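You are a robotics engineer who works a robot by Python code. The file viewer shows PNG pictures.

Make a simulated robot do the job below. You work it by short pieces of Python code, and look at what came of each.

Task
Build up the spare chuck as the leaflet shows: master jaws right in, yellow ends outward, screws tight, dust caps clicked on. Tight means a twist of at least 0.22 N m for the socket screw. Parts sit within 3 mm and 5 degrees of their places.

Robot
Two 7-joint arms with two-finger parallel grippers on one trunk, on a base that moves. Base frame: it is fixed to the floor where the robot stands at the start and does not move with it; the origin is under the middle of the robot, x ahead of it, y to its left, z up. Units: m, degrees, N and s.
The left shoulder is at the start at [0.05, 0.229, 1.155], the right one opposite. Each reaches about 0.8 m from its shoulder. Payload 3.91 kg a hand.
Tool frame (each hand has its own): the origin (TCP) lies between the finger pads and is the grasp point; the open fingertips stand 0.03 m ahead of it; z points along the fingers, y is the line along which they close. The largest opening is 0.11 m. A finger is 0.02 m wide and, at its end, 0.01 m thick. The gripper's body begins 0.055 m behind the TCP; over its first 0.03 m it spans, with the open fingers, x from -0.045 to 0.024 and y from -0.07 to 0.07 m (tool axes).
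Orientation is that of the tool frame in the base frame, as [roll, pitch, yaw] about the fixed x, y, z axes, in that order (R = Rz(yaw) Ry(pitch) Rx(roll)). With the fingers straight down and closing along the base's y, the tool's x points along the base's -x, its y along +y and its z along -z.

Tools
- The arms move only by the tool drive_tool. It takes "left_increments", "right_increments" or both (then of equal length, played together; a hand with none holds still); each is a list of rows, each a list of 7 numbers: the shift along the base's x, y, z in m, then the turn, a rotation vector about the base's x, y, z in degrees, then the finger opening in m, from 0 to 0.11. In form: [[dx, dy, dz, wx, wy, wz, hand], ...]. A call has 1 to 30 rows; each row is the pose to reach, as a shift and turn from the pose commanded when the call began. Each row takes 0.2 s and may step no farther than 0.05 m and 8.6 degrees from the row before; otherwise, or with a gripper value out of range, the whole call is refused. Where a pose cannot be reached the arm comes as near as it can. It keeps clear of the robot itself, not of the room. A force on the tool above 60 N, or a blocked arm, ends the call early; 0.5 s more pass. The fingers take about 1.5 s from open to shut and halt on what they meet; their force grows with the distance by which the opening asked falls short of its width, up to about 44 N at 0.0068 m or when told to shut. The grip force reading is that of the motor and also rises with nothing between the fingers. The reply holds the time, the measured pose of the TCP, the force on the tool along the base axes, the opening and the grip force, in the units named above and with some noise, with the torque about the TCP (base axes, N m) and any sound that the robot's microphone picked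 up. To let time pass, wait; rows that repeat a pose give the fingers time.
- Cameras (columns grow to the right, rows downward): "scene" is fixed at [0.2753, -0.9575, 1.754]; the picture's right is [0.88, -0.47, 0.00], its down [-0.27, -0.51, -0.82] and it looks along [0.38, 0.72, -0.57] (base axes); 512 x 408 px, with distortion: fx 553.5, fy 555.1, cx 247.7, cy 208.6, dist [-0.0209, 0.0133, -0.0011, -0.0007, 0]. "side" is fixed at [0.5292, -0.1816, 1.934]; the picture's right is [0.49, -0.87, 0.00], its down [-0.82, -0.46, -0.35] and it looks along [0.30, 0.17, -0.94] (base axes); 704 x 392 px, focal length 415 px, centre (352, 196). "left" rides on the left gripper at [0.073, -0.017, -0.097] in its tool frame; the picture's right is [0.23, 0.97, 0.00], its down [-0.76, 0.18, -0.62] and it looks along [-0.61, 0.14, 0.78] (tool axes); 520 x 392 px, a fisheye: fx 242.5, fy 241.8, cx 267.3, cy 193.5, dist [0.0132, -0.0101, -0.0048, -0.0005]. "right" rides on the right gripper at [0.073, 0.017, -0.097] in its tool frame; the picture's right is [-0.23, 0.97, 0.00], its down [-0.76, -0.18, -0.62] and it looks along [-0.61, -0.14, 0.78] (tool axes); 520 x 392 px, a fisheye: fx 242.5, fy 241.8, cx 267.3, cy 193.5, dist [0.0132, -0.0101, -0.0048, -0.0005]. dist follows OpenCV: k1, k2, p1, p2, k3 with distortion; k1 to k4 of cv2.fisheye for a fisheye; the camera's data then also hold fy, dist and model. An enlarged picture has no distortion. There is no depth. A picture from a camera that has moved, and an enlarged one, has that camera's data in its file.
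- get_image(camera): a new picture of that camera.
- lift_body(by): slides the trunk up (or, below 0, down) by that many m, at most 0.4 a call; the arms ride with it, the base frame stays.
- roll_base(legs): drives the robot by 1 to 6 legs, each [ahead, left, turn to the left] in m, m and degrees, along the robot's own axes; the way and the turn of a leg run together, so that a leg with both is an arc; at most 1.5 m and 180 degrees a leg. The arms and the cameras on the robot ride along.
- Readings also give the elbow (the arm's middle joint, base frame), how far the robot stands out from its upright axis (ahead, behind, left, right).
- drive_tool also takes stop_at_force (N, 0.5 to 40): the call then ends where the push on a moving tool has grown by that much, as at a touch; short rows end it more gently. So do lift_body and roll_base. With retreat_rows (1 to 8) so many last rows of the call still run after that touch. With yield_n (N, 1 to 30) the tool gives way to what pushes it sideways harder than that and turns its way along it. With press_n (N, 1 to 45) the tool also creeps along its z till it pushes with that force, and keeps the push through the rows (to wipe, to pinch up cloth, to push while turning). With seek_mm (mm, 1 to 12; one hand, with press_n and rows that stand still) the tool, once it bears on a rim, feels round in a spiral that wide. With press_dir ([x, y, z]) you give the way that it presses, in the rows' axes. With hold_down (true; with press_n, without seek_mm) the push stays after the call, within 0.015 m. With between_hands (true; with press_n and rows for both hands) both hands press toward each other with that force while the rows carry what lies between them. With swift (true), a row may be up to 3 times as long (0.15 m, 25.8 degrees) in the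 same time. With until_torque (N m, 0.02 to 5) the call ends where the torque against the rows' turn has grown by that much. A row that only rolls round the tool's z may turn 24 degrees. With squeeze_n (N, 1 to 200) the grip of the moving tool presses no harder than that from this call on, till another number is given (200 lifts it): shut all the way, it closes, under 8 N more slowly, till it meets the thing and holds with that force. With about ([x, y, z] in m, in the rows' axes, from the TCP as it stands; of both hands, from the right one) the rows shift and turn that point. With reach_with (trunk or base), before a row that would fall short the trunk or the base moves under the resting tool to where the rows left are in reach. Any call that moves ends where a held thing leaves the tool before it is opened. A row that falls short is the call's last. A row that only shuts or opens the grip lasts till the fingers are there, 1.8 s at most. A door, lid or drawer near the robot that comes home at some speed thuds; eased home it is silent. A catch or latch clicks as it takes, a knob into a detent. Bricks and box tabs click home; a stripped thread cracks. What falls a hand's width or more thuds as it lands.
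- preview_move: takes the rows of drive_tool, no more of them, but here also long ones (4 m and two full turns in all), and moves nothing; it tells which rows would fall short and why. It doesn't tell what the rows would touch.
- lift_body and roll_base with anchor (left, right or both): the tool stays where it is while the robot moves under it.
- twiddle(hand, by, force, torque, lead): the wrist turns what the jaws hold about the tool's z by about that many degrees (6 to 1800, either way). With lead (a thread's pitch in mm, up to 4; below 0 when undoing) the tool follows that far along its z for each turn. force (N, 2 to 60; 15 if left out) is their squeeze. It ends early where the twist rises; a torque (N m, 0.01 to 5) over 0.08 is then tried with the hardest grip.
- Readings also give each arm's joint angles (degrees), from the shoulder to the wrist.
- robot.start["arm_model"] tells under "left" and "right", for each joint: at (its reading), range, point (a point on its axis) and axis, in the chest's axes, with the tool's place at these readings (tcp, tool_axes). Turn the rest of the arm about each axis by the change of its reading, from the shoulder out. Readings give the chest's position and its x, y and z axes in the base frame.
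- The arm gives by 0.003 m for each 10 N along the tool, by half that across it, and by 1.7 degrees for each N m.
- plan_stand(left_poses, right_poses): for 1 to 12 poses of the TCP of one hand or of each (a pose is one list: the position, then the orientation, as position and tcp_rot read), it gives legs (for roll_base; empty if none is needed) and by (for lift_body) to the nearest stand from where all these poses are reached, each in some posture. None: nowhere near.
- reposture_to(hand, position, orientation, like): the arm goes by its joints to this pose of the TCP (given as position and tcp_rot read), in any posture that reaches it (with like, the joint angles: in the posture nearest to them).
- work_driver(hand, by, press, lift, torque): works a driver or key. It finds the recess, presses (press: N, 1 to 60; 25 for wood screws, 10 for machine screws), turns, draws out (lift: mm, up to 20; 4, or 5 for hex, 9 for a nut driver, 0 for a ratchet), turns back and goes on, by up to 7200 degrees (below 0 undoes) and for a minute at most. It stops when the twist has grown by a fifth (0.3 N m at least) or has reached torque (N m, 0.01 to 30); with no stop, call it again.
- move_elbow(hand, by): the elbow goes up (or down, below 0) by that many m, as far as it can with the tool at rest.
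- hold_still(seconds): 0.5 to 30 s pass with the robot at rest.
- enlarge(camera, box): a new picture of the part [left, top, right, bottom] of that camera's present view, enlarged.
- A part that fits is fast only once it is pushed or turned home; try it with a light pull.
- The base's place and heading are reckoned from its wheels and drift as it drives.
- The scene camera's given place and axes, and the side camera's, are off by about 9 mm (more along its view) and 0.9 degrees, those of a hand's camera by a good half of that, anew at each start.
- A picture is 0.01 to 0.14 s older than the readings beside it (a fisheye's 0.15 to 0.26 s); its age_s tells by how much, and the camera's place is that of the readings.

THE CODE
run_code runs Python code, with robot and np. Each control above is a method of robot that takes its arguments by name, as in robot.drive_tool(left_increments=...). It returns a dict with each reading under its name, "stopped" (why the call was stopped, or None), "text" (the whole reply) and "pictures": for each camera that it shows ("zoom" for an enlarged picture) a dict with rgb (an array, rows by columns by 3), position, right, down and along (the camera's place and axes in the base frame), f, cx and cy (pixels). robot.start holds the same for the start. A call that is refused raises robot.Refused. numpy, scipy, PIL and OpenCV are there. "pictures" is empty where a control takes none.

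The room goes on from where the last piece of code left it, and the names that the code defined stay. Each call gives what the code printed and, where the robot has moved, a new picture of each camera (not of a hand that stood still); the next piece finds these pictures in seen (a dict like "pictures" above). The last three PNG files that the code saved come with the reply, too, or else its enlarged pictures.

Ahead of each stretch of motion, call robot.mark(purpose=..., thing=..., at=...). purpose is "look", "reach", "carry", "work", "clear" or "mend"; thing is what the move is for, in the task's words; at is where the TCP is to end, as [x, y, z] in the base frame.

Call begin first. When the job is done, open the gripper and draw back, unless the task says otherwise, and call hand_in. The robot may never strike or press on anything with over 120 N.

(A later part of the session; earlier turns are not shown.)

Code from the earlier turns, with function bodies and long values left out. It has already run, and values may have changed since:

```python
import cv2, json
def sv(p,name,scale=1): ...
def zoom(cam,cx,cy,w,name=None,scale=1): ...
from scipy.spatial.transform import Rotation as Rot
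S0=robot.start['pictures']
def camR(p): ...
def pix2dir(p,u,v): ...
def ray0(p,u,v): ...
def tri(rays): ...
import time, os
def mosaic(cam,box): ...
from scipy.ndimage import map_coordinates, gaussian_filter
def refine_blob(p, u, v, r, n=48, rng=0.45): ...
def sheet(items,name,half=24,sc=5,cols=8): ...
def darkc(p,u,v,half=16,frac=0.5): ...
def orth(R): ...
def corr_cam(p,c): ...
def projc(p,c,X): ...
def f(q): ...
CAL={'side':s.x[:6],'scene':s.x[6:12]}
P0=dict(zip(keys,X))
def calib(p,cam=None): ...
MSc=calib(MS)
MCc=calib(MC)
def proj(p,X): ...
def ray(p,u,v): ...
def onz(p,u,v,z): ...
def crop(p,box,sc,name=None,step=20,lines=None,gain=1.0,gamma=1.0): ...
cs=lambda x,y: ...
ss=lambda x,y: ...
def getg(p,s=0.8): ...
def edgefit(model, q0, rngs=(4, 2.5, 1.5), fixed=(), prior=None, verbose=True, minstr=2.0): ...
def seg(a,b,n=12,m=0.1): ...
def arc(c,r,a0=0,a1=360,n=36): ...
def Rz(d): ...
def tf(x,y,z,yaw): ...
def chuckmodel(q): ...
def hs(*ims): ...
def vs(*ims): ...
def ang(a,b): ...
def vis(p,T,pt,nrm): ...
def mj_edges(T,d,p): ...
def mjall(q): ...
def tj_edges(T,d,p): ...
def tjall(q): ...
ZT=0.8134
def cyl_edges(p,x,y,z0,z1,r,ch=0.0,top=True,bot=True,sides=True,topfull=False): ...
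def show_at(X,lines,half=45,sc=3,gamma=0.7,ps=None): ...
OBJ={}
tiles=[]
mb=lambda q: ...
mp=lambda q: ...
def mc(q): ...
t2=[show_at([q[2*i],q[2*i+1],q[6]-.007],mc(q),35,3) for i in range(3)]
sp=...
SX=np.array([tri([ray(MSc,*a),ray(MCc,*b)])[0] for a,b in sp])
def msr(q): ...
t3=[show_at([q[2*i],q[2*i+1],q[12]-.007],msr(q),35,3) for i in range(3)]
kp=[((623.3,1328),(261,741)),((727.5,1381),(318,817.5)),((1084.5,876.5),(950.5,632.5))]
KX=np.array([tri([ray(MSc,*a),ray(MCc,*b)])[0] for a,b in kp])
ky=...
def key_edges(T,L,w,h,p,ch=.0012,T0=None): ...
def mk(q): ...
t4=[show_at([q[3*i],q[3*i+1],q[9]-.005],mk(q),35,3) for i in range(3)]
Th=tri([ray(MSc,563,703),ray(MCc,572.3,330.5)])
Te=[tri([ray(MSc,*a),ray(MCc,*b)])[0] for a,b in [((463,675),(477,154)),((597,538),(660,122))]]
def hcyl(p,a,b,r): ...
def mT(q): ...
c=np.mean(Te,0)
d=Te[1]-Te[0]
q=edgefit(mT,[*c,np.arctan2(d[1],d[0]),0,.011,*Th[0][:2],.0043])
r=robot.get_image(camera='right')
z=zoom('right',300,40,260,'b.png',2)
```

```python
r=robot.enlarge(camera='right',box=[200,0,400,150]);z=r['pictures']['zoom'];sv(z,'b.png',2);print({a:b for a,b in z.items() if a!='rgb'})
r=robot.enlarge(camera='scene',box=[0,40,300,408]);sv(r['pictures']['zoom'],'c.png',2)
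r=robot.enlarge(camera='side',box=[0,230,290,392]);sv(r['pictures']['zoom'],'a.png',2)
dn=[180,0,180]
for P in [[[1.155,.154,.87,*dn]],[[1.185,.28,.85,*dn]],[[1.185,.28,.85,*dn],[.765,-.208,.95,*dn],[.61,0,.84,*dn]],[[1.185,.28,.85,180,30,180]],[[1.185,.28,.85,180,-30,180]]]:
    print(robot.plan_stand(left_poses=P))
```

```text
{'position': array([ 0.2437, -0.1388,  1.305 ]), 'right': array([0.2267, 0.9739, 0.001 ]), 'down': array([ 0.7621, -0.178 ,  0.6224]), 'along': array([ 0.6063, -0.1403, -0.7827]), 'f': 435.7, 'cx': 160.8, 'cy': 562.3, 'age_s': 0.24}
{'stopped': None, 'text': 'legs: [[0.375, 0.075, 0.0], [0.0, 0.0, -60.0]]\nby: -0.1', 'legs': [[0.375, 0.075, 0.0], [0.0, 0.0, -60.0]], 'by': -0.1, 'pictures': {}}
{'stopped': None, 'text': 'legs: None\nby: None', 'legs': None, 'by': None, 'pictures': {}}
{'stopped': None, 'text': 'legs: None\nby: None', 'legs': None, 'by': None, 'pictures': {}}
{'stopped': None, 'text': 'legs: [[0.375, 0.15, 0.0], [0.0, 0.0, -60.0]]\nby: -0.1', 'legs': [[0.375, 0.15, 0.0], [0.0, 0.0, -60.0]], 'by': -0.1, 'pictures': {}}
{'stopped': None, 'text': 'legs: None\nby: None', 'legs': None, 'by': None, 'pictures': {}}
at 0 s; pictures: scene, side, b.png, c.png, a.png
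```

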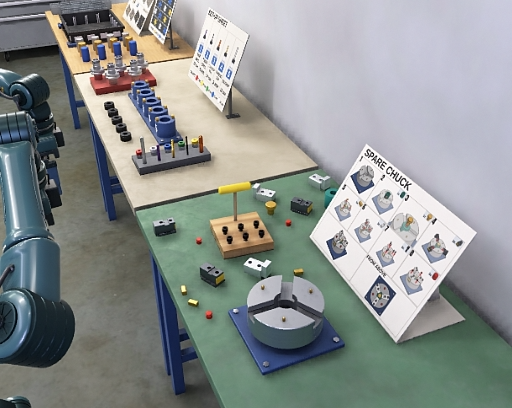

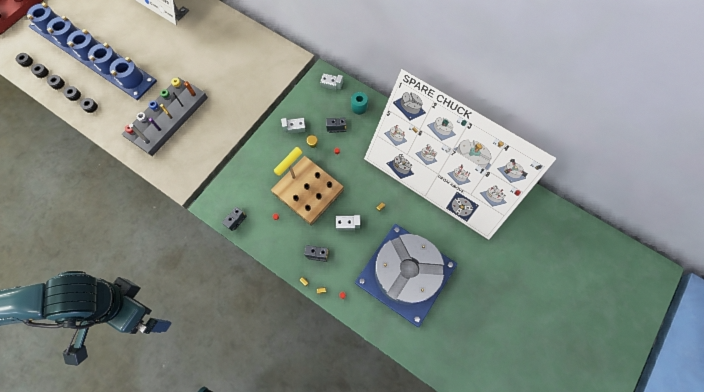

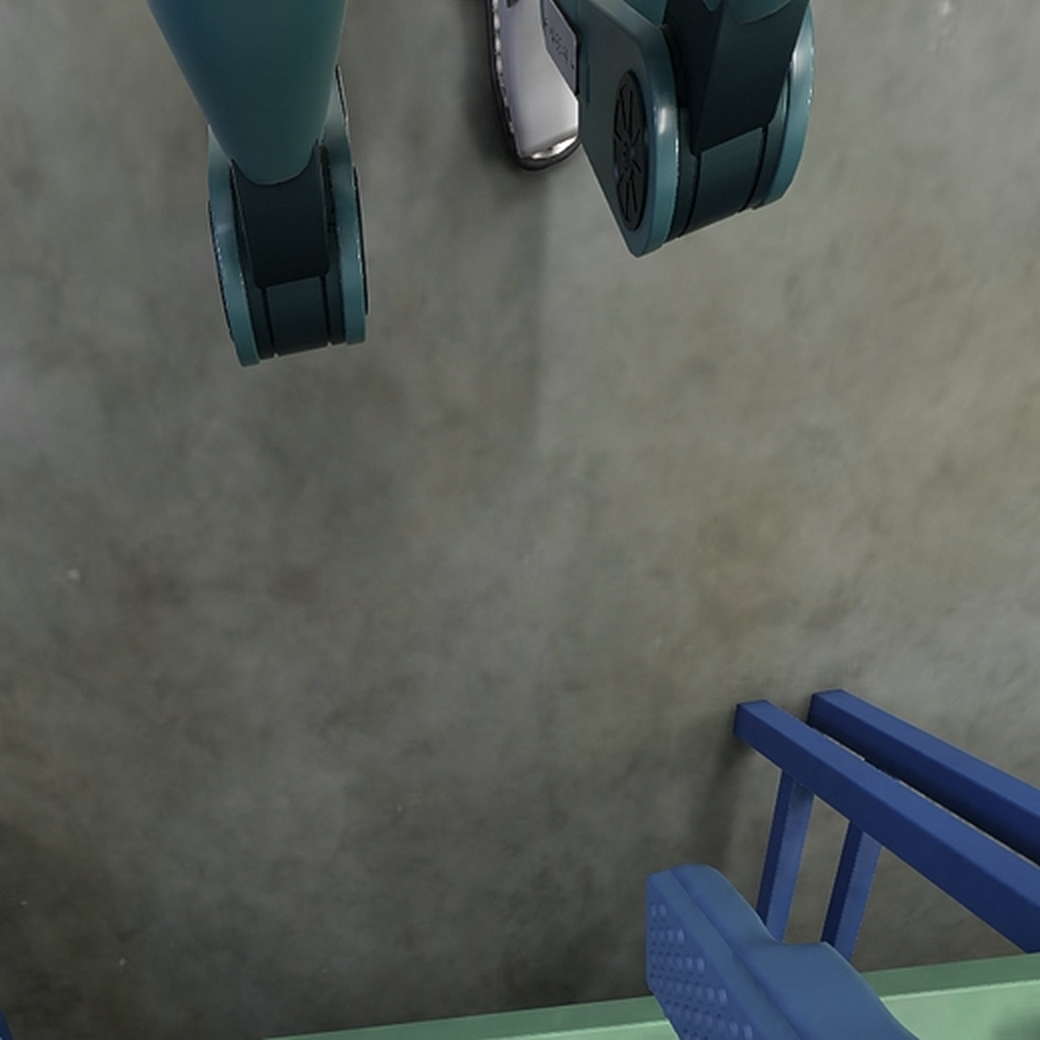

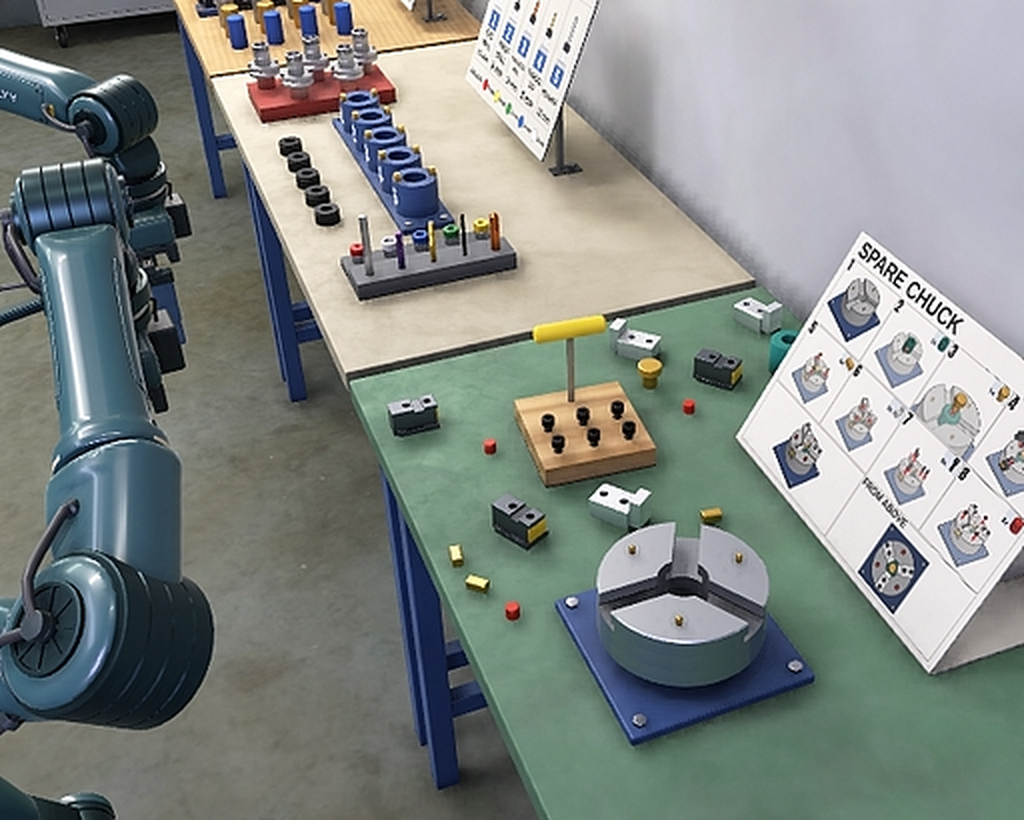

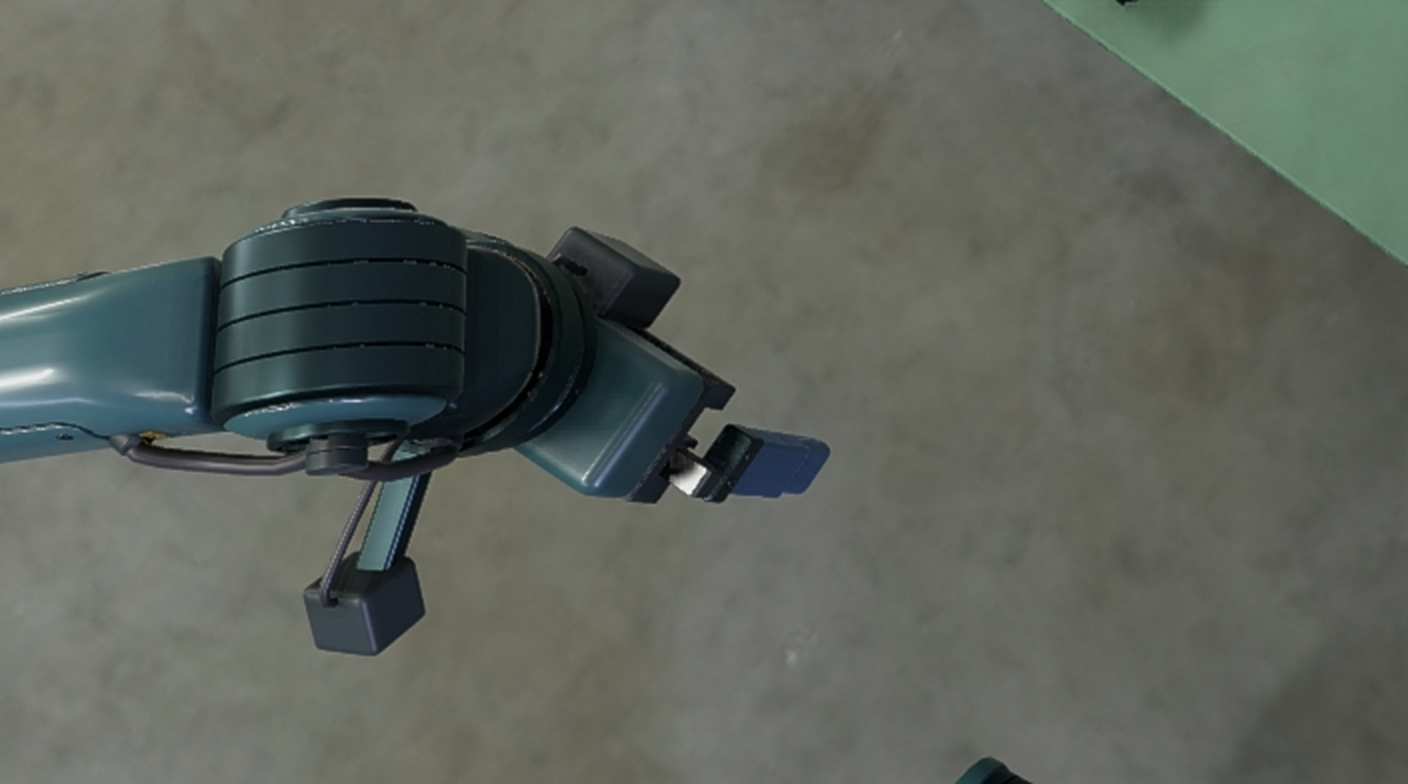

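```python
for P in [[[-1.2,.15,.87,*dn]],[[0,1.6,.87,*dn]],[[1.0,.15,.87,*dn]],[[1.05,.15,.87,*dn]],[[1.1,.15,.87,*dn]],[[1.13,.15,.87,*dn]],[[1.17,.15,.87,*dn]],[[1.17,.28,.85,*dn]],[[1.15,.28,.85,*dn]],[[1.185,.28,.85,180,10,180]],[[1.185,.28,.85,180,20,180]],[[1.185,.28,.86,180,0,104]]]:
    t=time.time();r=robot.plan_stand(left_poses=P);print(P,r['legs'],r['by'],round(time.time()-t,1))
```

```text
[[-1.2, 0.15, 0.87, 180, 0, 180]] [[-0.825, 0.0, 0.0]] 0.0 0.2
[[0, 1.6, 0.87, 180, 0, 180]] [[0.0, 0.9, 0.0]] 0.0 0.2
[[1.0, 0.15, 0.87, 180, 0, 180]] [[0.375, 0.0, 0.0], [0.0, 0.0, -30.0]] 0.0 0.4
[[1.05, 0.15, 0.87, 180, 0, 180]] [[0.375, 0.075, 0.0], [0.0, 0.0, -60.0]] 0.0 0.4
[[1.1, 0.15, 0.87, 180, 0, 180]] [[0.375, 0.075, 0.0], [0.0, 0.0, -60.0]] -0.1 0.3
[[1.13, 0.15, 0.87, 180, 0, 180]] [[0.375, 0.075, 0.0], [0.0, 0.0, -60.0]] -0.1 0.4
[[1.17, 0.15, 0.87, 180, 0, 180]] [[0.375, 0.075, 0.0], [0.0, 0.0, -60.0]] -0.1 0.4
[[1.17, 0.28, 0.85, 180, 0, 180]] [[0.375, 0.15, 0.0], [0.0, 0.0, -60.0]] -0.1 0.3
[[1.15, 0.28, 0.85, 180, 0, 180]] [[0.375, 0.15, 0.0], [0.0, 0.0, -60.0]] -0.1 0.3
[[1.185, 0.28, 0.85, 180, 10, 180]] [[0.375, 0.15, 0.0], [0.0, 0.0, -60.0]] -0.1 0.3
[[1.185, 0.28, 0.85, 180, 20, 180]] [[0.375, 0.15, 0.0], [0.0, 0.0, -60.0]] -0.1 0.3
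[[1.185, 0.28, 0.86, 180, 0, 104]] None None 0.3
at 0 s; pictures: scene, side
```

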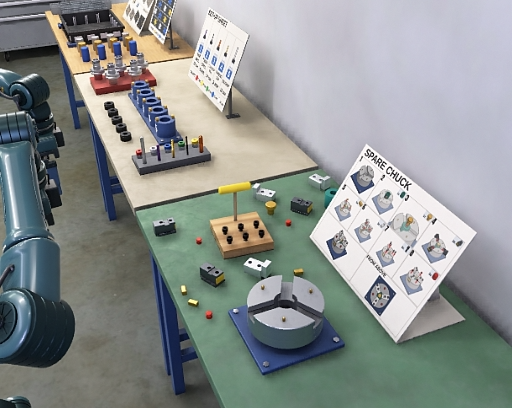

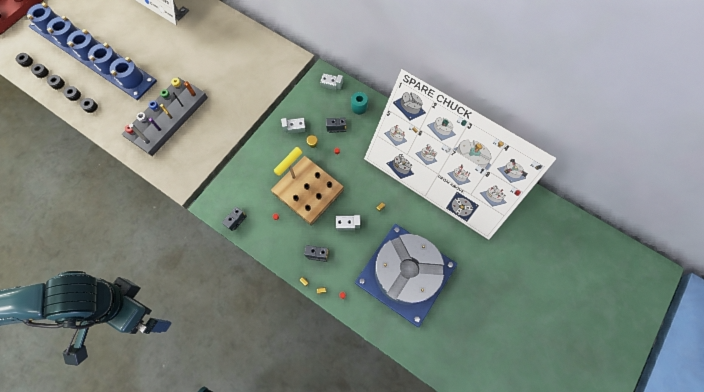

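```python
AM=robot.start['arm_model']
def fk(h,q,full=False):
    m=AM[h];R=np.eye(3);t=np.zeros(3);pts=[];axs=[]
    for i in range(7):
        a=np.array(m['axis'][i]);a=a/np.linalg.norm(a);p=np.array(m['point'][i])
        pts.append(R@p+t);axs.append(R@a)
        Ri=cv2.Rodrigues(a*np.radians(q[i]-m['at'][i]))[0]
        t=t+R@(p-Ri@p);R=R@Ri
    P=R@np.array(m['tcp'])+t;Q=R@np.array(m['tool_axes']).T
    return (P,Q,np.array(pts),np.array(axs)) if full else (P,Q)
LIM=np.array(AM['left']['range'])
def ik(h,P,Q,q0,qref=None,it=80):
    q=np.array(q0,float);mid=LIM.mean(1);half=(LIM[:,1]-LIM[:,0])/2
    for k in range(it):
        p,R,pts,axs=fk(h,q,True)
        e=np.r_[P-p,cv2.Rodrigues(orth(Q@R.T))[0].ravel()*0.3]
        J=np.vstack([np.cross(axs,p-pts).T,axs.T*0.3])
        Ji=J.T@np.linalg.inv(J@J.T+1e-4*np.eye(6));u=(q-mid)/half
        g=-(u**5)*0.3*(k<it-15)
        if qref is not None: g=g+np.radians(np.array(qref)-q)*0.03*(k<it-15)
        dq=Ji@e+(np.eye(7)-Ji@J)@g;dq*=min(1,0.3/np.abs(dq).max())
        q=np.clip(q+np.degrees(dq),LIM[:,0],LIM[:,1])
    return q,np.linalg.norm(e),pts[3]
def Rdown(yaw): return Rot.from_euler('xyz',[180,0,yaw],degrees=True).as_matrix()  # tool x along heading 'yaw'
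def rel(stand,P,yaw):
    x,y,h,zc=stand;return Rz(-h)@(np.array(P)-[x,y,zc]),Rdown(yaw-h)
qL=AM['left']['at']
G={'bush':([1.155,.154,.885],None),'plug':([.972,.212,.868],None),'mj1':([1.059,.182,.867],-57),'mj2':([.661,.279,.867],-7),'mj3':([.692,.029,.867],-68),
'k1':([.611,.018,.85],77),'k2':([.613,-.034,.85],-50),'k3':([.897,-.059,.85],-14),'tj1':([1.186,.273,.85],104),'tj2':([.994,.292,.85],-53),'tj3':([.807,-.003,.85],121),
's1':([.881,.137,.882],None),'s6':([.784,.11,.882],None),'T':([.847,.197,.948],-11),'c1':([.987,.137,.85],None),'c2':([.725,.183,.85],None),'c3':([.63,-.088,.85],None),
'ctr':([.765,-.208,.93],None),'A':([.834,-.11,.937],55),'B':([.645,-.197,.937],175),'C':([.815,-.317,.937],-65),'drv':([.796,-.275,1.07],None)}
def evalstand(st,names):
    for n in names:
        P,y=G[n];s=''
        for yy in ([y,y+180] if y is not None else [180+st[2]]):
            q,e,el=ik('left',*rel(st,P,yy),qL,qL);s+=' | yaw %4d e %.3f q %s elz %.2f'%((yy+180)%360-180,e,q.round().astype(int),el[2]+st[3])
        print('%5s'%n,s)
print('F');evalstand((.39,.12,-55,1.12),['bush','plug','mj1','tj1','tj2','tj3','ctr','A','B','C','k3','c1','s1','s6','T','drv'])
print('N');evalstand((.27,-.07,-35,1.155),['mj2','mj3','k1','k2','k3','tj2','tj3','s1','s6','T','c1','c2','c3','A','B','C','drv'])
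```

```text
F
 bush  | yaw  125 e 0.152 q [ -66  106   46   58  -73   75 -172] elz 1.15
 plug  | yaw  125 e 0.034 q [ -59   65   58  113 -103   92 -172] elz 1.05
  mj1  | yaw  -57 e 0.000 q [-17 116 -25  90 -57  51 -16] elz 1.24 | yaw  123 e 0.079 q [ -42   81   38   90  -97   86 -172] elz 1.08
  tj1  | yaw  104 e 0.492 q [ -66  113   44    8  -35  101 -172] elz 1.16 | yaw  -76 e 0.000 q [  39   75  -30   39 -105   87  -63] elz 1.06
  tj2  | yaw  -53 e 0.000 q [ -49   53   59  105 -112   99  -15] elz 1.00 | yaw  127 e 0.105 q [ -66   59   65  104 -102   87 -172] elz 1.05
  tj3  | yaw  121 e 0.000 q [ -50  129   23  128  -89   49 -121] elz 1.24 | yaw  -59 e 0.000 q [-50 130  23 128 -89  49  59] elz 1.24
  ctr  | yaw  125 e 0.057 q [ -66  147   61   94  -71   70 -121] elz 1.22
    A  | yaw   55 e 0.134 q [ -66  130   64  108  -79   77 -172] elz 1.20 | yaw -125 e 0.000 q [-51 140  38 107 -66  61 -22] elz 1.26
    B  | yaw  175 e 0.119 q [-66 147  69 106 -75  72 -49] elz 1.22 | yaw   -5 e 0.369 q [ -66  147   79  107  -77   76 -172] elz 1.23
    C  | yaw  -65 e 0.204 q [-66 147  60  65 -63  74  32] elz 1.22 | yaw  115 e 0.204 q [ -66  147   61   65  -64   74 -148] elz 1.22
   k3  | yaw  -14 e 0.562 q [ -66  121   50  104  -83   63 -172] elz 1.18 | yaw  166 e 0.000 q [ -56  134   26  105  -72   50 -100] elz 1.23
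   c1  | yaw  125 e 0.000 q [ -38   78   31  107 -101   85 -169] elz 1.07
   s1  | yaw  125 e 0.000 q [ -45   69   44  131 -103   97 -154] elz 1.04
   s6  | yaw  125 e 0.026 q [ -39   77   30  144 -104   93 -130] elz 1.06
    T  | yaw  -11 e 0.640 q [ -58   59   74  141  -92  110 -172] elz 1.04 | yaw  169 e 0.000 q [ -53   57   70  141  -93  113 -115] elz 1.02
  drv  | yaw  125 e 0.129 q [ -66  147   77   68  -68   93 -133] elz 1.23
N
  mj2  | yaw   -7 e 0.866 q [ -66   51   66  121  -99   95 -172] elz 1.07 | yaw  173 e 0.000 q [ -63   34   64  127 -114   96 -166] elz 1.03
  mj3  | yaw  -68 e 0.000 q [ -40  111    9  134 -101   55   24] elz 1.23 | yaw  112 e 0.000 q [ -38  120    3  134  -99   47 -154] elz 1.26
   k1  | yaw   77 e 0.020 q [ -50  133    6  144 -123   41 -154] elz 1.27 | yaw -103 e 0.020 q [ -55  118   15  144 -120   54   15] elz 1.23
   k2  | yaw  -50 e 0.000 q [ -63  132   27  141 -113   50   77] elz 1.24 | yaw  130 e 0.000 q [ -61  135   25  141 -114   48 -102] elz 1.25
   k3  | yaw  -14 e 0.856 q [ -66  119   80   72  -58   85 -172] elz 1.22 | yaw  166 e 0.016 q [ -66  140   26   80  -57   48 -142] elz 1.24
  tj2  | yaw  -53 e 0.000 q [  52   65  -42   30 -109   84  -58] elz 1.08 | yaw  127 e 0.484 q [ -66  118   46    7  -31  100 -172] elz 1.20
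  tj3  | yaw  121 e 0.000 q [ -56  124   21  107  -81   47 -167] elz 1.24 | yaw  -59 e 0.000 q [-54 129  15 107 -76  43  11] elz 1.26
   s1  | yaw  145 e 0.009 q [ -38  103   13   93  -80   64 -172] elz 1.20
code21:22: RuntimeWarning: divide by zero encountered in scalar divide
  dq=Ji@e+(np.eye(7)-Ji@J)@g;dq*=min(1,0.3/np.abs(dq).max())
   s6  | yaw  145 e 0.000 q [ -38   79   27  117 -103   85 -158] elz 1.10
    T  | yaw  -11 e 0.853 q [ -53   78   57  101  -96   94 -172] elz 1.12 | yaw  169 e 0.000 q [ -39   76   46  101 -100   98 -155] elz 1.10
   c1  | yaw  145 e 0.174 q [ -66  118   39   56  -58   63 -172] elz 1.20
   c2  | yaw  145 e 0.000 q [ -56   57   46  125 -113   88 -171] elz 1.06
   c3  | yaw  145 e 0.000 q [ -65  143   33  132 -103   47  -90] elz 1.25
    A  | yaw   55 e 0.322 q [ -66  127   61   95  -78   73 -172] elz 1.23 | yaw -125 e 0.000 q [-56 140  33  95 -63  58 -56] elz 1.28
    B  | yaw  175 e 0.017 q [-66 147  58 117 -80  64 -71] elz 1.25 | yaw   -5 e 0.432 q [ -66  142   67  118  -82   68 -172] elz 1.25
    C  | yaw  -65 e 0.190 q [-66 147  56  69 -63  68  13] elz 1.25 | yaw  115 e 0.190 q [ -66  147   57   69  -64   69 -167] elz 1.25
  drv  | yaw  145 e 0.085 q [ -66  147   72   74  -68   88 -134] elz 1.26
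at 0 s; pictures: none, as the robot has not moved
```

```python
qN=[70,35,-40,90,-70,90,-60]
def ikbest(h,P,Q,seeds):
    best=None
    for s in seeds:
        for j7 in (-110,0,110):
            s=list(s);s[6]=j7
            q,e,el=ik(h,P,Q,s,s,it=60);m=np.minimum(q-LIM[:,0],LIM[:,1]-q).min()
            sc=(e>1e-3,e if e>1e-3 else -m)
            if best is None or sc<best[0]: best=(sc,q,e,el,m)
            if e<1e-3: break
    return best[1:]
import warnings;warnings.filterwarnings('ignore')
def evalstand(st,names,seeds=[qN]):
    for n in names:
        P,y=G[n];s=''
        for yy in ([y,y+180] if y is not None else [180+st[2]]):
            q,e,el,m=ikbest('left',*rel(st,P,yy),seeds);s+=' | yaw %4d e %.3f q %s elz %.2f'%((yy+180)%360-180,e,q.round().astype(int),el[2]+st[3])
        print('%5s'%n,s)
print('F');evalstand((.39,.12,-55,1.12),['bush','plug','mj1','tj1','tj2','tj3','ctr','A','B','C','k3','c1','s1','s6','T','drv'])
print('N');evalstand((.27,-.07,-35,1.155),['mj2','mj3','k1','k2','k3','tj2','tj3','s1','s6','T','c1','c2','c3','A','B','C','drv'])
for d in ([.12,-.1,-.15],[.2,0,-.15],[.1,.3,-.25],[-.0,.55,-.25]):
    print(d,robot.preview_move(left_increments=[[*d,0,0,0,.11]]))
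```

```text
F
 bush  | yaw  125 e 0.000 q [ 63  76 -62  58 -96  88 160] elz 1.09
 plug  | yaw  125 e 0.000 q [-21 138 -45 113 -28  25 149] elz 1.32
  mj1  | yaw  -57 e 0.000 q [ 35  97 -53  90 -85  73  -7] elz 1.14 | yaw  123 e 0.005 q [ 33  97 -51  90 -84  73 172] elz 1.14
  tj1  | yaw  104 e 0.000 q [ 55  78 -61  39 -90  82 118] elz 1.08 | yaw  -76 e 0.000 q [ 55  78 -59  39 -91  82 -62] elz 1.08
  tj2  | yaw  -53 e 0.000 q [ 34 117 -75 105 -73  50 -13] elz 1.23 | yaw  127 e 0.000 q [-10 128 -58 105 -34  29 142] elz 1.29
  tj3  | yaw  121 e 0.000 q [  64   70  -78  128 -105   85 -126] elz 1.07 | yaw  -59 e 0.000 q [  58   69  -72  128 -106   88   53] elz 1.06
  ctr  | yaw  125 e 0.000 q [  92   32  -92   93  -89   89 -118] elz 1.13
    A  | yaw   55 e 0.000 q [ 88  53 -86 107 -90  92 165] elz 1.12 | yaw -125 e 0.000 q [ 89  53 -88 107 -90  92 -15] elz 1.12
    B  | yaw  175 e 0.000 q [ 95  21 -94 103 -86  87 -48] elz 1.14 | yaw   -5 e 0.000 q [ 96  21 -95 103 -85  86 132] elz 1.15
    C  | yaw  -65 e 0.000 q [ 91  12 -91  51 -89  90  29] elz 1.13 | yaw  115 e 0.000 q [  91   12  -91   51  -89   90 -151] elz 1.13
   k3  | yaw  -14 e 0.000 q [  68   63  -77  105 -101   86   82] elz 1.06 | yaw  166 e 0.000 q [  70   63  -79  105 -101   85  -98] elz 1.07
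   c1  | yaw  125 e 0.000 q [  39   96  -58  107  -91   71 -168] elz 1.14
   s1  | yaw  125 e 0.000 q [  41  106  -59  131  -92   70 -151] elz 1.18
   s6  | yaw  125 e 0.028 q [  39   97  -55  144 -101   76 -127] elz 1.15
    T  | yaw  -11 e 0.000 q [ 58 125 -65 141 -81  75  63] elz 1.21 | yaw  169 e 0.000 q [  61  124  -67  141  -81   77 -117] elz 1.20
  drv  | yaw  125 e 0.000 q [ 107   18  -93   64  -77   99 -134] elz 1.21
N
  mj2  | yaw   -7 e 0.000 q [ 37 129 -91 127 -89  37  26] elz 1.30 | yaw  173 e 0.000 q [  40  129  -92  127  -89   38 -154] elz 1.29
  mj3  | yaw  -68 e 0.000 q [  40   85  -61  134 -108   78   17] elz 1.13 | yaw  112 e 0.000 q [  46   85  -67  134 -108   77 -162] elz 1.13
   k1  | yaw   77 e 0.014 q [   3   74  -32  144 -123   88  172] elz 1.06 | yaw -103 e 0.017 q [  35   80  -66  144 -121   80   -1] elz 1.10
   k2  | yaw  -50 e 0.000 q [  45   67  -73  141 -119   88   57] elz 1.06 | yaw  130 e 0.000 q [  56   68  -84  141 -118   84 -121] elz 1.08
   k3  | yaw  -14 e 0.000 q [  69   56  -79   80 -101   81   45] elz 1.09 | yaw  166 e 0.000 q [  71   56  -82   80  -99   80 -134] elz 1.09
  tj2  | yaw  -53 e 0.000 q [ 61  68 -66  30 -92  79 -57] elz 1.10 | yaw  127 e 0.000 q [ 61  68 -66  30 -92  79 123] elz 1.10
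  tj3  | yaw  121 e 0.000 q [  63   72  -80  107 -102   78 -168] elz 1.11 | yaw  -59 e 0.000 q [  53   71  -68  107 -105   81   11] elz 1.09
   s1  | yaw  145 e 0.005 q [  48   85  -60   93  -94   78 -172] elz 1.13
   s6  | yaw  145 e 0.000 q [  38   95  -57  117  -95   71 -156] elz 1.17
    T  | yaw  -11 e 0.000 q [ 41 102 -53 101 -83  77  25] elz 1.20 | yaw  169 e 0.000 q [  46  102  -57  101  -84   79 -155] elz 1.19
   c1  | yaw  145 e 0.000 q [  59   65  -63   55 -100   82  168] elz 1.09
   c2  | yaw  145 e 0.000 q [  30  111  -70  125  -96   49 -160] elz 1.24
   c3  | yaw  145 e 0.000 q [  64   57  -88  132 -114   85 -103] elz 1.07
    A  | yaw   55 e 0.000 q [ 81  55 -83  95 -95  90 130] elz 1.13 | yaw -125 e 0.000 q [ 82  55 -85  95 -94  90 -49] elz 1.13
    B  | yaw  175 e 0.000 q [ 87  38 -92 117 -94  87 -70] elz 1.14 | yaw   -5 e 0.000 q [ 87  38 -92 117 -94  88 110] elz 1.14
    C  | yaw  -65 e 0.000 q [ 87  16 -91  58 -92  88  12] elz 1.14 | yaw  115 e 0.000 q [  88   16  -91   58  -91   87 -168] elz 1.14
  drv  | yaw  145 e 0.000 q [ 103   25  -92   72  -79   97 -133] elz 1.22
[0.12, -0.1, -0.15] {'stopped': None, 'text': 'left hand would fall short: row 1 (row 1: joint 1, 2 at its end (1 is at the shoulder); short by 0.065 m and 0.0 degrees; another posture of the arm reaches the last pose; with reach_with the robot looks for a place from which the rows are in reach)', 'left hand would fall short': 'row 1 (row 1: joint 1, 2 at its end (1 is at the shoulder); short by 0.065 m and 0.0 degrees; another posture of the arm reaches the last pose; with reach_with the robot looks for a place from which the rows are in reach)', 'pictures': {}}
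[0.2, 0, -0.15] {'stopped': None, 'text': 'left hand would fall short: row 1 (row 1: joint 1, 2 at its end (1 is at the shoulder); short by 0.061 m and 0.0 degrees; another posture of the arm reaches the last pose; with reach_with the robot looks for a place from which the rows are in reach)', 'left hand would fall short': 'row 1 (row 1: joint 1, 2 at its end (1 is at the shoulder); short by 0.061 m and 0.0 degrees; another posture of the arm reaches the last pose; with reach_with the robot looks for a place from which the rows are in reach)', 'pictures': {}}
[0.1, 0.3, -0.25] {'stopped': None, 'text': 'left hand would fall short: row 1 (row 1: joint 1, 7 at its end (1 is at the shoulder); short by 0.043 m and 0.0 degrees; another posture of the arm reaches the last pose; with reach_with the robot looks for a place from which the rows are in reach)', 'left hand would fall short': 'row 1 (row 1: joint 1, 7 at its end (1 is at the shoulder); short by 0.043 m and 0.0 degrees; another posture of the arm reaches the last pose; with reach_with the robot looks for a place from which the rows are in reach)', 'pictures': {}}
[-0.0, 0.55, -0.25] {'stopped': None, 'text': 'left hand would fall short: row 1 (row 1: joint 7 at its end (1 is at the shoulder); short by 0.269 m and 0.0 degrees; no clear posture reaches the last pose from here; it does with the base 0.071 m ahead and 0.071 to the left; it does with the tool turned by [30.0, 0.0, 0.0] degrees about the base axes; with reach_with the robot looks for a place from which the rows are in reach)', 'left hand would fall short': 'row 1 (row 1: joint 7 at its end (1 is at the shoulder); short by 0.269 m and 0.0 degrees; no clear posture reaches the last pose from here; it does with the base 0.071 m ahead and 0.071 to the left; it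 does with the tool turned by [30.0, 0.0, 0.0] degrees about the base axes; with reach_with the robot looks for a place from which the rows are in reach)', 'pictures': {}}
at 0 s; pictures: scene, side
```

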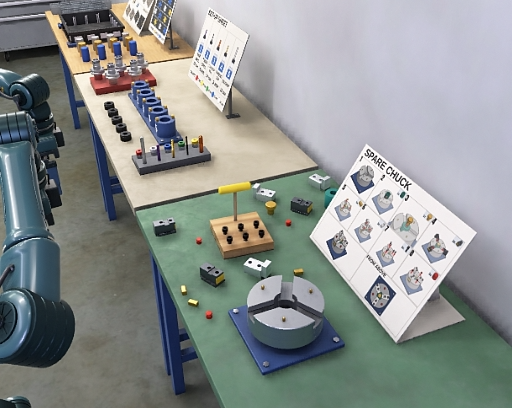

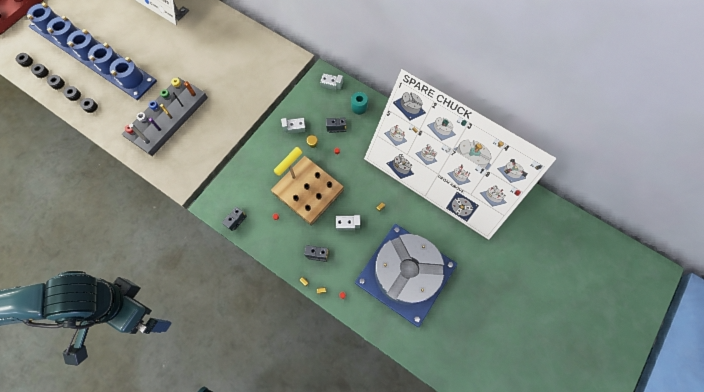

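```python
def avgimg(cam,n=12):
    return np.mean([robot.get_image(camera=cam)['pictures'][cam]['rgb'].astype(float) for i in range(n)],0)
IS=avgimg('side');IC=avgimg('scene')
def hp(I): g=I.mean(2);return (gaussian_filter(g,1.2)-gaussian_filter(g,9))
HS,HC=hp(IS),hp(IC)
sv(np.clip(128+HS*60,0,255).astype(np.uint8),'a.png',1.5);sv(np.clip(128+HC*60,0,255).astype(np.uint8),'b.png',1.5)
def projraw(cam,X):
    p=S0[cam];o,R=corr_cam(p,CAL[cam]);x=(X-o)@R
    K=np.array([[p['f'],0,p['cx']],[0,p.get('fy',p['f']),p['cy']],[0,0,1]])
    return cv2.projectPoints(x.reshape(-1,1,3),np.zeros(3),np.zeros(3),K,np.array(p.get('dist',[0,0,0,0,0]),float))[0].reshape(-1,2)
a=np.radians(-5.15);nx=np.array([np.cos(a),np.sin(a),0]);ny=np.array([-np.sin(a),np.cos(a),0]);b0=np.array([1.2321,.0925,0])
for gap in np.arange(-.02,.2,.01):
    s,z=np.meshgrid(np.arange(-.7,.7,.004),np.arange(.9,1.5,.004));X=b0+gap*nx+s.ravel()[:,None]*ny+z.ravel()[:,None]*[0,0,1]
    u1=projraw('side',X);u2=projraw('scene',X)
    ok=(u1[:,0]>15)&(u1[:,0]<690)&(u1[:,1]>12)&(u1[:,1]<380)&(u2[:,0]>15)&(u2[:,0]<497)&(u2[:,1]>12)&(u2[:,1]<395)
    def away(u,poly): return np.array([cv2.pointPolygonTest(np.array(poly,np.int32),(float(x),float(y)),True)<-28 for x,y in u])
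    idx=np.where(ok)[0][::3];idx=idx[away(u1[idx],[(402,70),(556,158),(489,238),(364,160)])&away(u2[idx],[(365,143),(477,232),(466,320),(397,343),(310,237)])]
    v1=map_coordinates(HS,u1[idx].T[::-1],order=1);v2=map_coordinates(HC,u2[idx].T[::-1],order=1);k=(abs(v1)<2)&(abs(v2)<2)
    print(round(gap,2),k.sum(),np.corrcoef(v1[k],v2[k])[0,1].round(3))
```

```text
-0.02 1853 0.267
-0.01 1810 0.375
0.0 1760 0.507
0.01 1706 0.654
0.02 1643 0.763
0.03 1578 0.71
0.04 1504 0.568
0.05 1412 0.45
0.06 1329 0.36
0.07 1254 0.303
0.08 1193 0.248
0.09 1141 0.21
0.1 1099 0.179
0.11 1060 0.149
0.12 1020 0.102
0.13 980 0.053
0.14 945 0.003
0.15 906 -0.054
0.16 870 -0.117
0.17 832 -0.155
0.18 799 -0.194
0.19 763 -0.214
at 0 s; pictures: a.png, b.png
```

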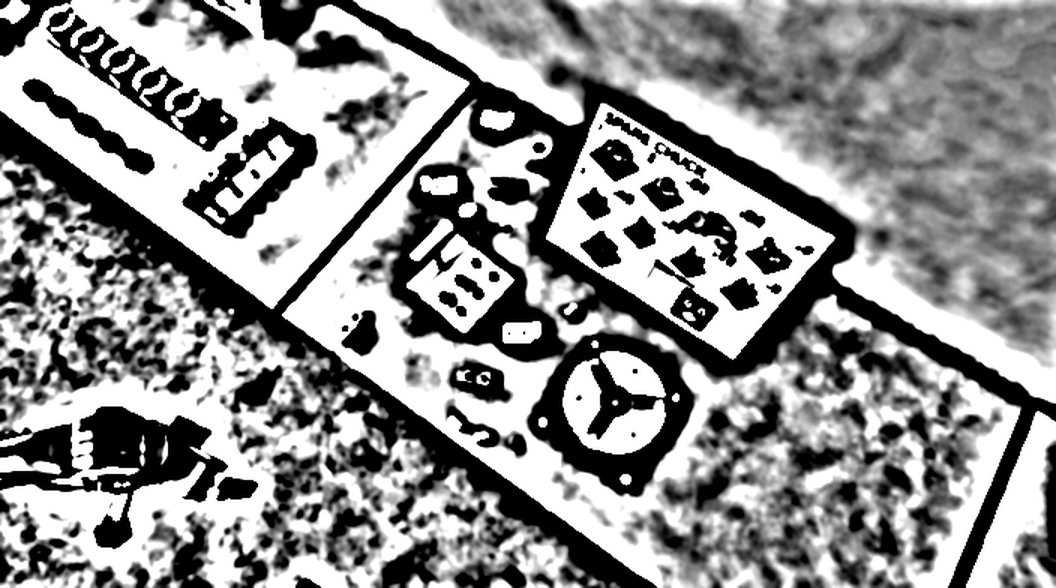

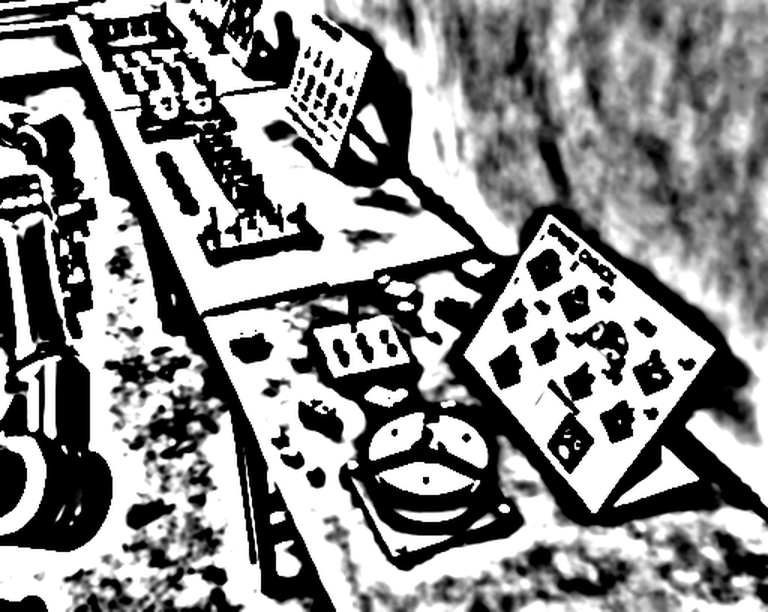

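```python
q,e,el=ik('left',np.array([.40,.35,1.15-1.155]),Rdown(-120),[90,50,-80,100,-85,95,-110],[90,50,-80,100,-85,95,-110]);print(q,e,el)
robot.mark(purpose='reach',thing='centre bush',at=[1.155,.154,.885])
LAST=robot.reposture_to(hand='left',position=[.40,.35,1.15],orientation=[180,0,-120],like=[float(x) for x in q])
print(LAST['text'])
```

```text
[123.1654  66.9317 -96.6308 102.2578 -71.6467 110.3995 -82.103 ] 1.0408340855860843e-17 [0.1682 0.5064 0.0746]
time: 5.7
left_position: [0.3992, 0.3487, 1.1498]
left_tcp_rot: [-179.8, -0.1, -119.9]
left_wrist_force: [0.0, -1.6, 0.3]
left_wrist_torque: [0.02, 0.0, 0.02]
left_grip_width: 0.1102
left_gripper_force: 0.1
left_joint angles: [124.7, 67.0, -98.6, 102.4, -71.2, 109.5, -82.2]
left_elbow: [0.1657, 0.5055, 1.2321]
right_position: [0.3174, -0.1563, 1.2078]
right_tcp_rot: [-180.0, 0.0, -179.9]
right_wrist_force: [-0.5, 0.7, -0.3]
right_wrist_torque: [0.03, 0.01, -0.03]
right_grip_width: 0.1101
right_gripper_force: 0.0
right_joint angles: [117.1, 42.2, -71.9, 113.7, -54.5, 112.6, -97.9]
right_elbow: [0.2631, -0.4204, 1.2737]
trunk travel left (down, up): [-0.375, 0.128]
robot x, y, heading: [0.004, 0.0043, -0.0]
stands out: [0.466, 0.295, 0.57, 0.489]
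chest position: [-0.0, -0.0009, 1.1552]
chest axes: [[1.0, 0.0, 0.0], [0.0, 1.0, 0.0], [0.0, 0.0, 1.0]]
at 6 s; pictures: scene, left, side
```

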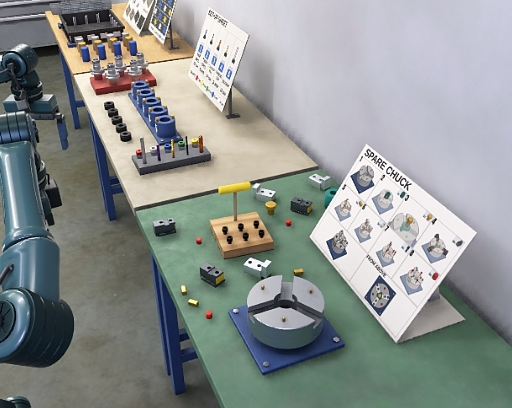

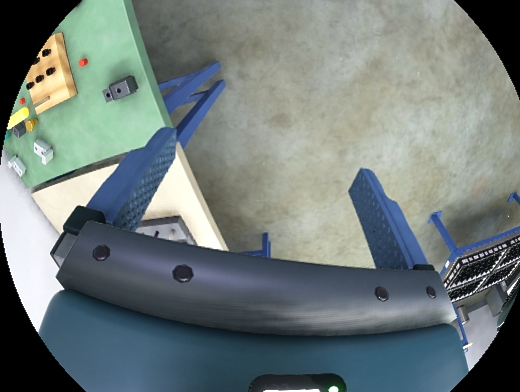

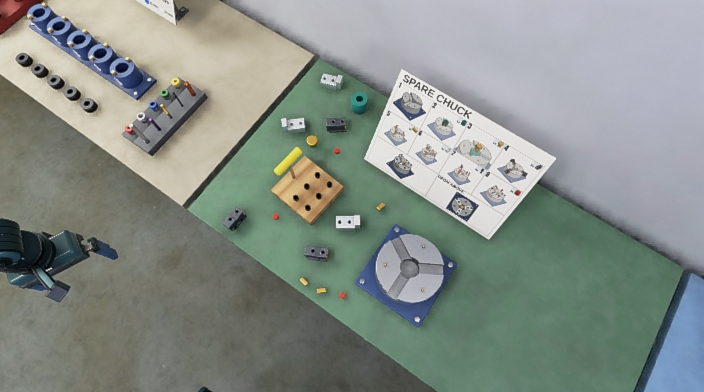

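```python
def wrap(a): return (a+180)%360-180
def vprev(st,wps,P0_=np.array([.40,.35,1.15]),yaw0=-120):
    # preview waypoints (world xyz, world yaw) as if the robot stood at st=(x,y,heading,trunk offset)
    rows=[];py=yaw0;pp=P0_
    for P,y in wps:
        Pr=Rz(-st[2])@(np.array(P)-[st[0],st[1],st[3]]);yr=y-st[2]
        yr=py+wrap(yr-py) if not rows else py+(y-lasty)
        n=int(np.ceil(abs(yr-py)/100)) or 1
        for k in range(1,n+1):
            rows.append([*(pp+(Pr-pp)*k/n-P0_),0,0,float(wrap(py+(yr-py)*k/n-yaw0)),.11])
        py=yr;pp=Pr;lasty=y
    return robot.preview_move(left_increments=[[float(x) for x in r] for r in rows])['text']
for st in [(.375,.075,-60,0),(.375,.075,-60,-.06),(.375,.12,-60,0),(.36,.10,-55,0),(.34,.08,-55,-.05)]:
    print(st,vprev(st,[([1.12,.154,1.1],180),([1.155,.154,.98],180),([1.155,.154,.885],180),([1.155,.154,.98],180),([1.0,.14,1.06],180),([.765,-.208,1.03],180),([.765,-.208,.935],180),([.765,-.208,1.03],180),([.972,.212,1.03],180),([.972,.212,.87],180),([.972,.212,1.03],180),([.765,-.208,1.03],180),([1.059,.182,1.03],303),([1.059,.182,.867],303),([1.059,.182,1.03],303),([.815,-.317,1.03],295),([.815,-.317,.937],295),([.787,-.256,.937],295)]))
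```

```text
Traceback (most recent call last):
  File "code25", line 15, in <module>
    print(st,vprev(st,[([1.12,.154,1.1],180),([1.155,.154,.98],180),([1.155,.154,.885],180),([1.155,.154,.98],180),([1.0,.14,1.06],180),([.765,-.208,1.03],180),([.765,-.208,.935],180),([.765,-.208,1.03],180),([.972,.212,1.03],180),([.972,.212,.87],180),([.972,.212,1.03],180),([.765,-.208,1.03],180),([1.059,.182,1.03],303),([1.059,.182,.867],303),([1.059,.182,1.03],303),([.815,-.317,1.03],295),([.815,-.317,.937],295),([.787,-.256,.937],295)]))
             ~~~~~^^^^^^^^^^^^^^^^^^^^^^^^^^^^^^^^^^^^^^^^^^^^^^^^^^^^^^^^^^^^^^^^^^^^^^^^^^^^^^^^^^^^^^^^^^^^^^^^^^^^^^^^^^^^^^^^^^^^^^^^^^^^^^^^^^^^^^^^^^^^^^^^^^^^^^^^^^^^^^^^^^^^^^^^^^^^^^^^^^^^^^^^^^^^^^^^^^^^^^^^^^^^^^^^^^^^^^^^^^^^^^^^^^^^^^^^^^^^^^^^^^^^^^^^^^^^^^^^^^^^^^^^^^^^^^^^^^^^^^^^^^^^^^^^^^^^^^^^^^^^^^^^^^^^^^^^^^^^^^^^^^^^^^^^^^^^^^^^^^^^^^^^^^^^^^^^^^^^^^^^^^^^^^^^^^^^^^^^^^^^^^^^^^^^^^^^^^^^^^^^^^^^^^^^^^^^^^^^^^^^^^^^^^^
  File "code25", line 13, in vprev
    return robot.preview_move(left_increments=[[float(x) for x in r] for r in rows])['text']
           ~~~~~~~~~~~~~~~~~~^^^^^^^^^^^^^^^^^^^^^^^^^^^^^^^^^^^^^^^^^^^^^^^^^^^^^^^
Refused: row 17 goes too far
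at 6 s; pictures: scene, side
```

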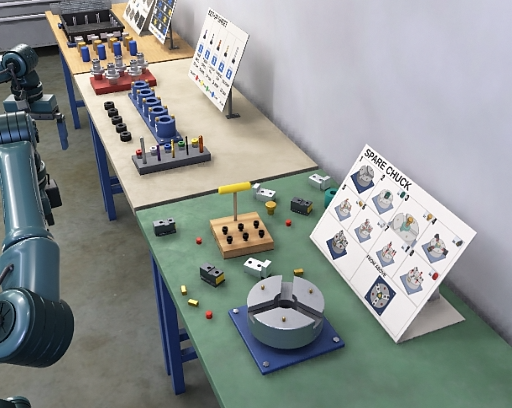

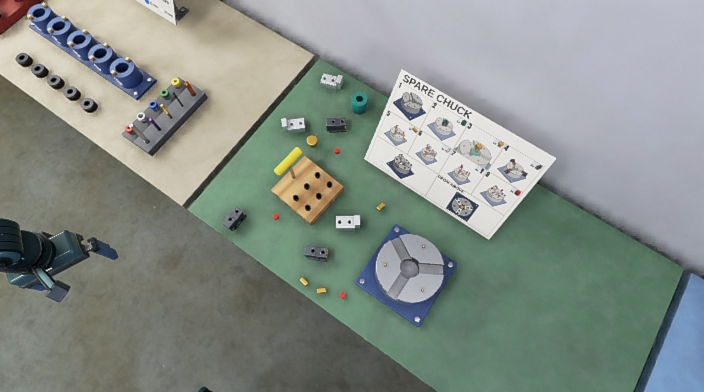

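```python
for st in [(.375,.075,-60,0),(.375,.075,-60,-.06),(.375,.12,-60,0),(.36,.10,-55,0),(.34,.08,-55,-.05)]:
    print(st,vprev(st,[([1.12,.154,1.1],180),([1.155,.154,.98],180),([1.155,.154,.885],180),([1.155,.154,.98],180),([1.0,.14,1.06],180),([.765,-.208,1.03],180),([.765,-.208,.935],180),([.765,-.208,1.03],180),([.972,.212,1.03],180),([.972,.212,.87],180),([.972,.212,1.03],180)]))
    print('   ',vprev(st,[([.765,-.208,1.03],180),([1.059,.182,1.03],303),([1.059,.182,.867],303),([1.059,.182,1.03],303),([.815,-.317,1.03],295),([.815,-.317,.937],295),([.787,-.256,.937],295)]))
    print('   ',vprev(st,[([.765,-.208,1.03],180),([1.17,.273,1.0],284),([1.186,.273,.85],284),([1.17,.273,1.0],284),([.8,-.17,1.03],235),([.8,-.17,.95],235)]))
```

```text
(0.375, 0.075, -60, 0) left hand would fall short: row 1 (row 1: joint 1, 3, 6 at its end (1 is at the shoulder); short by 0.132 m and 0.0 degrees; another posture of the arm reaches the last pose; with reach_with the robot looks for a place from which the rows are in reach)
    every row is in reach
    every row is in reach
(0.375, 0.075, -60, -0.06) left hand would fall short: row 1, 2, 9, 10, 11 (row 1: joint 1, 6 at its end (1 is at the shoulder); short by 0.156 m and 0.0 degrees; another posture of the arm reaches the last pose; with reach_with the robot looks for a place from which the rows are in reach)
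    every row is in reach
    every row is in reach
(0.375, 0.12, -60, 0) every row is in reach
    every row is in reach
    every row is in reach
(0.36, 0.1, -55, 0) every row is in reach
    every row is in reach
    left hand would fall short: row 4, 5 (row 4: the arm is stretched; short by 0.054 m and 0.0 degrees; another posture of the arm reaches the last pose; with reach_with the robot looks for a place from which the rows are in reach)
(0.34, 0.08, -55, -0.05) left hand would fall short: row 5 (row 5: joint 6 at its end (1 is at the shoulder); short by 0.02 m and 0.0 degrees; another posture of the arm reaches the last pose; with reach_with the robot looks for a place from which the rows are in reach)
    every row is in reach
    left hand would fall short: row 3, 4, 5 (row 3: the arm is stretched; short by 0.023 m and 4.0 degrees; another posture of the arm reaches the last pose; with reach_with the robot looks for a place from which the rows are in reach)
at 6 s; pictures: scene, side
```

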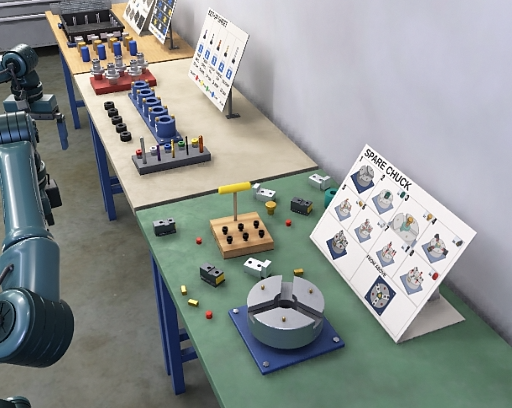

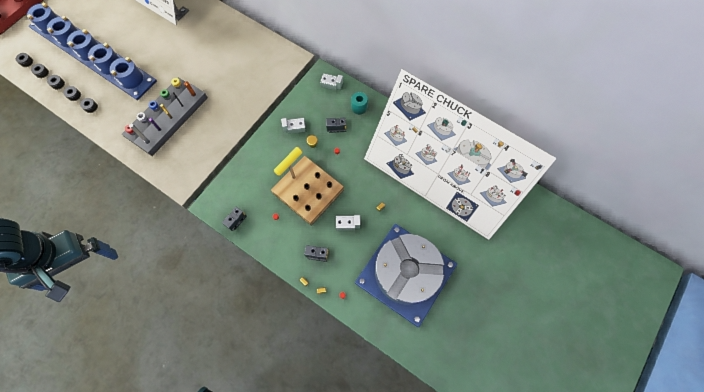

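```python
def leg_to(cur,tgt):
    th=np.radians(wrap(tgt[2]-cur[2]));D=(Rz(-cur[2])@[tgt[0]-cur[0],tgt[1]-cur[1],0])[:2]
    if abs(th)<1e-6: return [float(D[0]),float(D[1]),0.]
    V=np.array([[np.sin(th),-(1-np.cos(th))],[1-np.cos(th),np.sin(th)]])/th
    a=np.linalg.solve(V,D);return [float(a[0]),float(a[1]),float(np.degrees(th))]
L=leg_to((0,0,0),(.37,.12,-60));print(L)
robot.mark(purpose='reach',thing='centre bush',at=[1.155,.154,.885])
LAST=robot.roll_base(legs=[L]);print(LAST['text'])
```

```text
[0.27272102931153447, 0.3025595088254236, -59.99999999999999]
time: 9.1
left_position: [0.8809, -0.0371, 1.1505]
left_tcp_rot: [-179.8, -0.2, -178.2]
left_wrist_force: [-0.6, -0.4, 0.0]
left_wrist_torque: [0.05, 0.0, 0.02]
left_grip_width: 0.1102
left_gripper_force: 0.1
left_joint angles: [124.7, 67.0, -98.6, 102.4, -71.2, 109.5, -82.2]
left_elbow: [0.8926, 0.2459, 1.2298]
right_position: [0.4075, -0.2321, 1.208]
right_tcp_rot: [180.0, 0.0, 121.7]
right_wrist_force: [-0.1, 1.4, 0.1]
right_wrist_torque: [0.0, -0.02, 0.01]
right_grip_width: 0.1101
right_gripper_force: 0.0
right_joint angles: [117.1, 42.2, -71.9, 113.7, -54.4, 112.6, -97.9]
right_elbow: [0.1512, -0.3271, 1.2706]
trunk travel left (down, up): [-0.376, 0.127]
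robot x, y, heading: [0.3773, 0.1168, -58.3]
stands out: [0.466, 0.295, 0.571, 0.489]
chest position: [0.3747, 0.1198, 1.1563]
chest axes: [[0.5259, -0.8506, 0.0004], [0.8506, 0.5259, 0.0], [-0.0003, 0.0003, 1.0]]
at 9 s; pictures: scene, right, left, side
```

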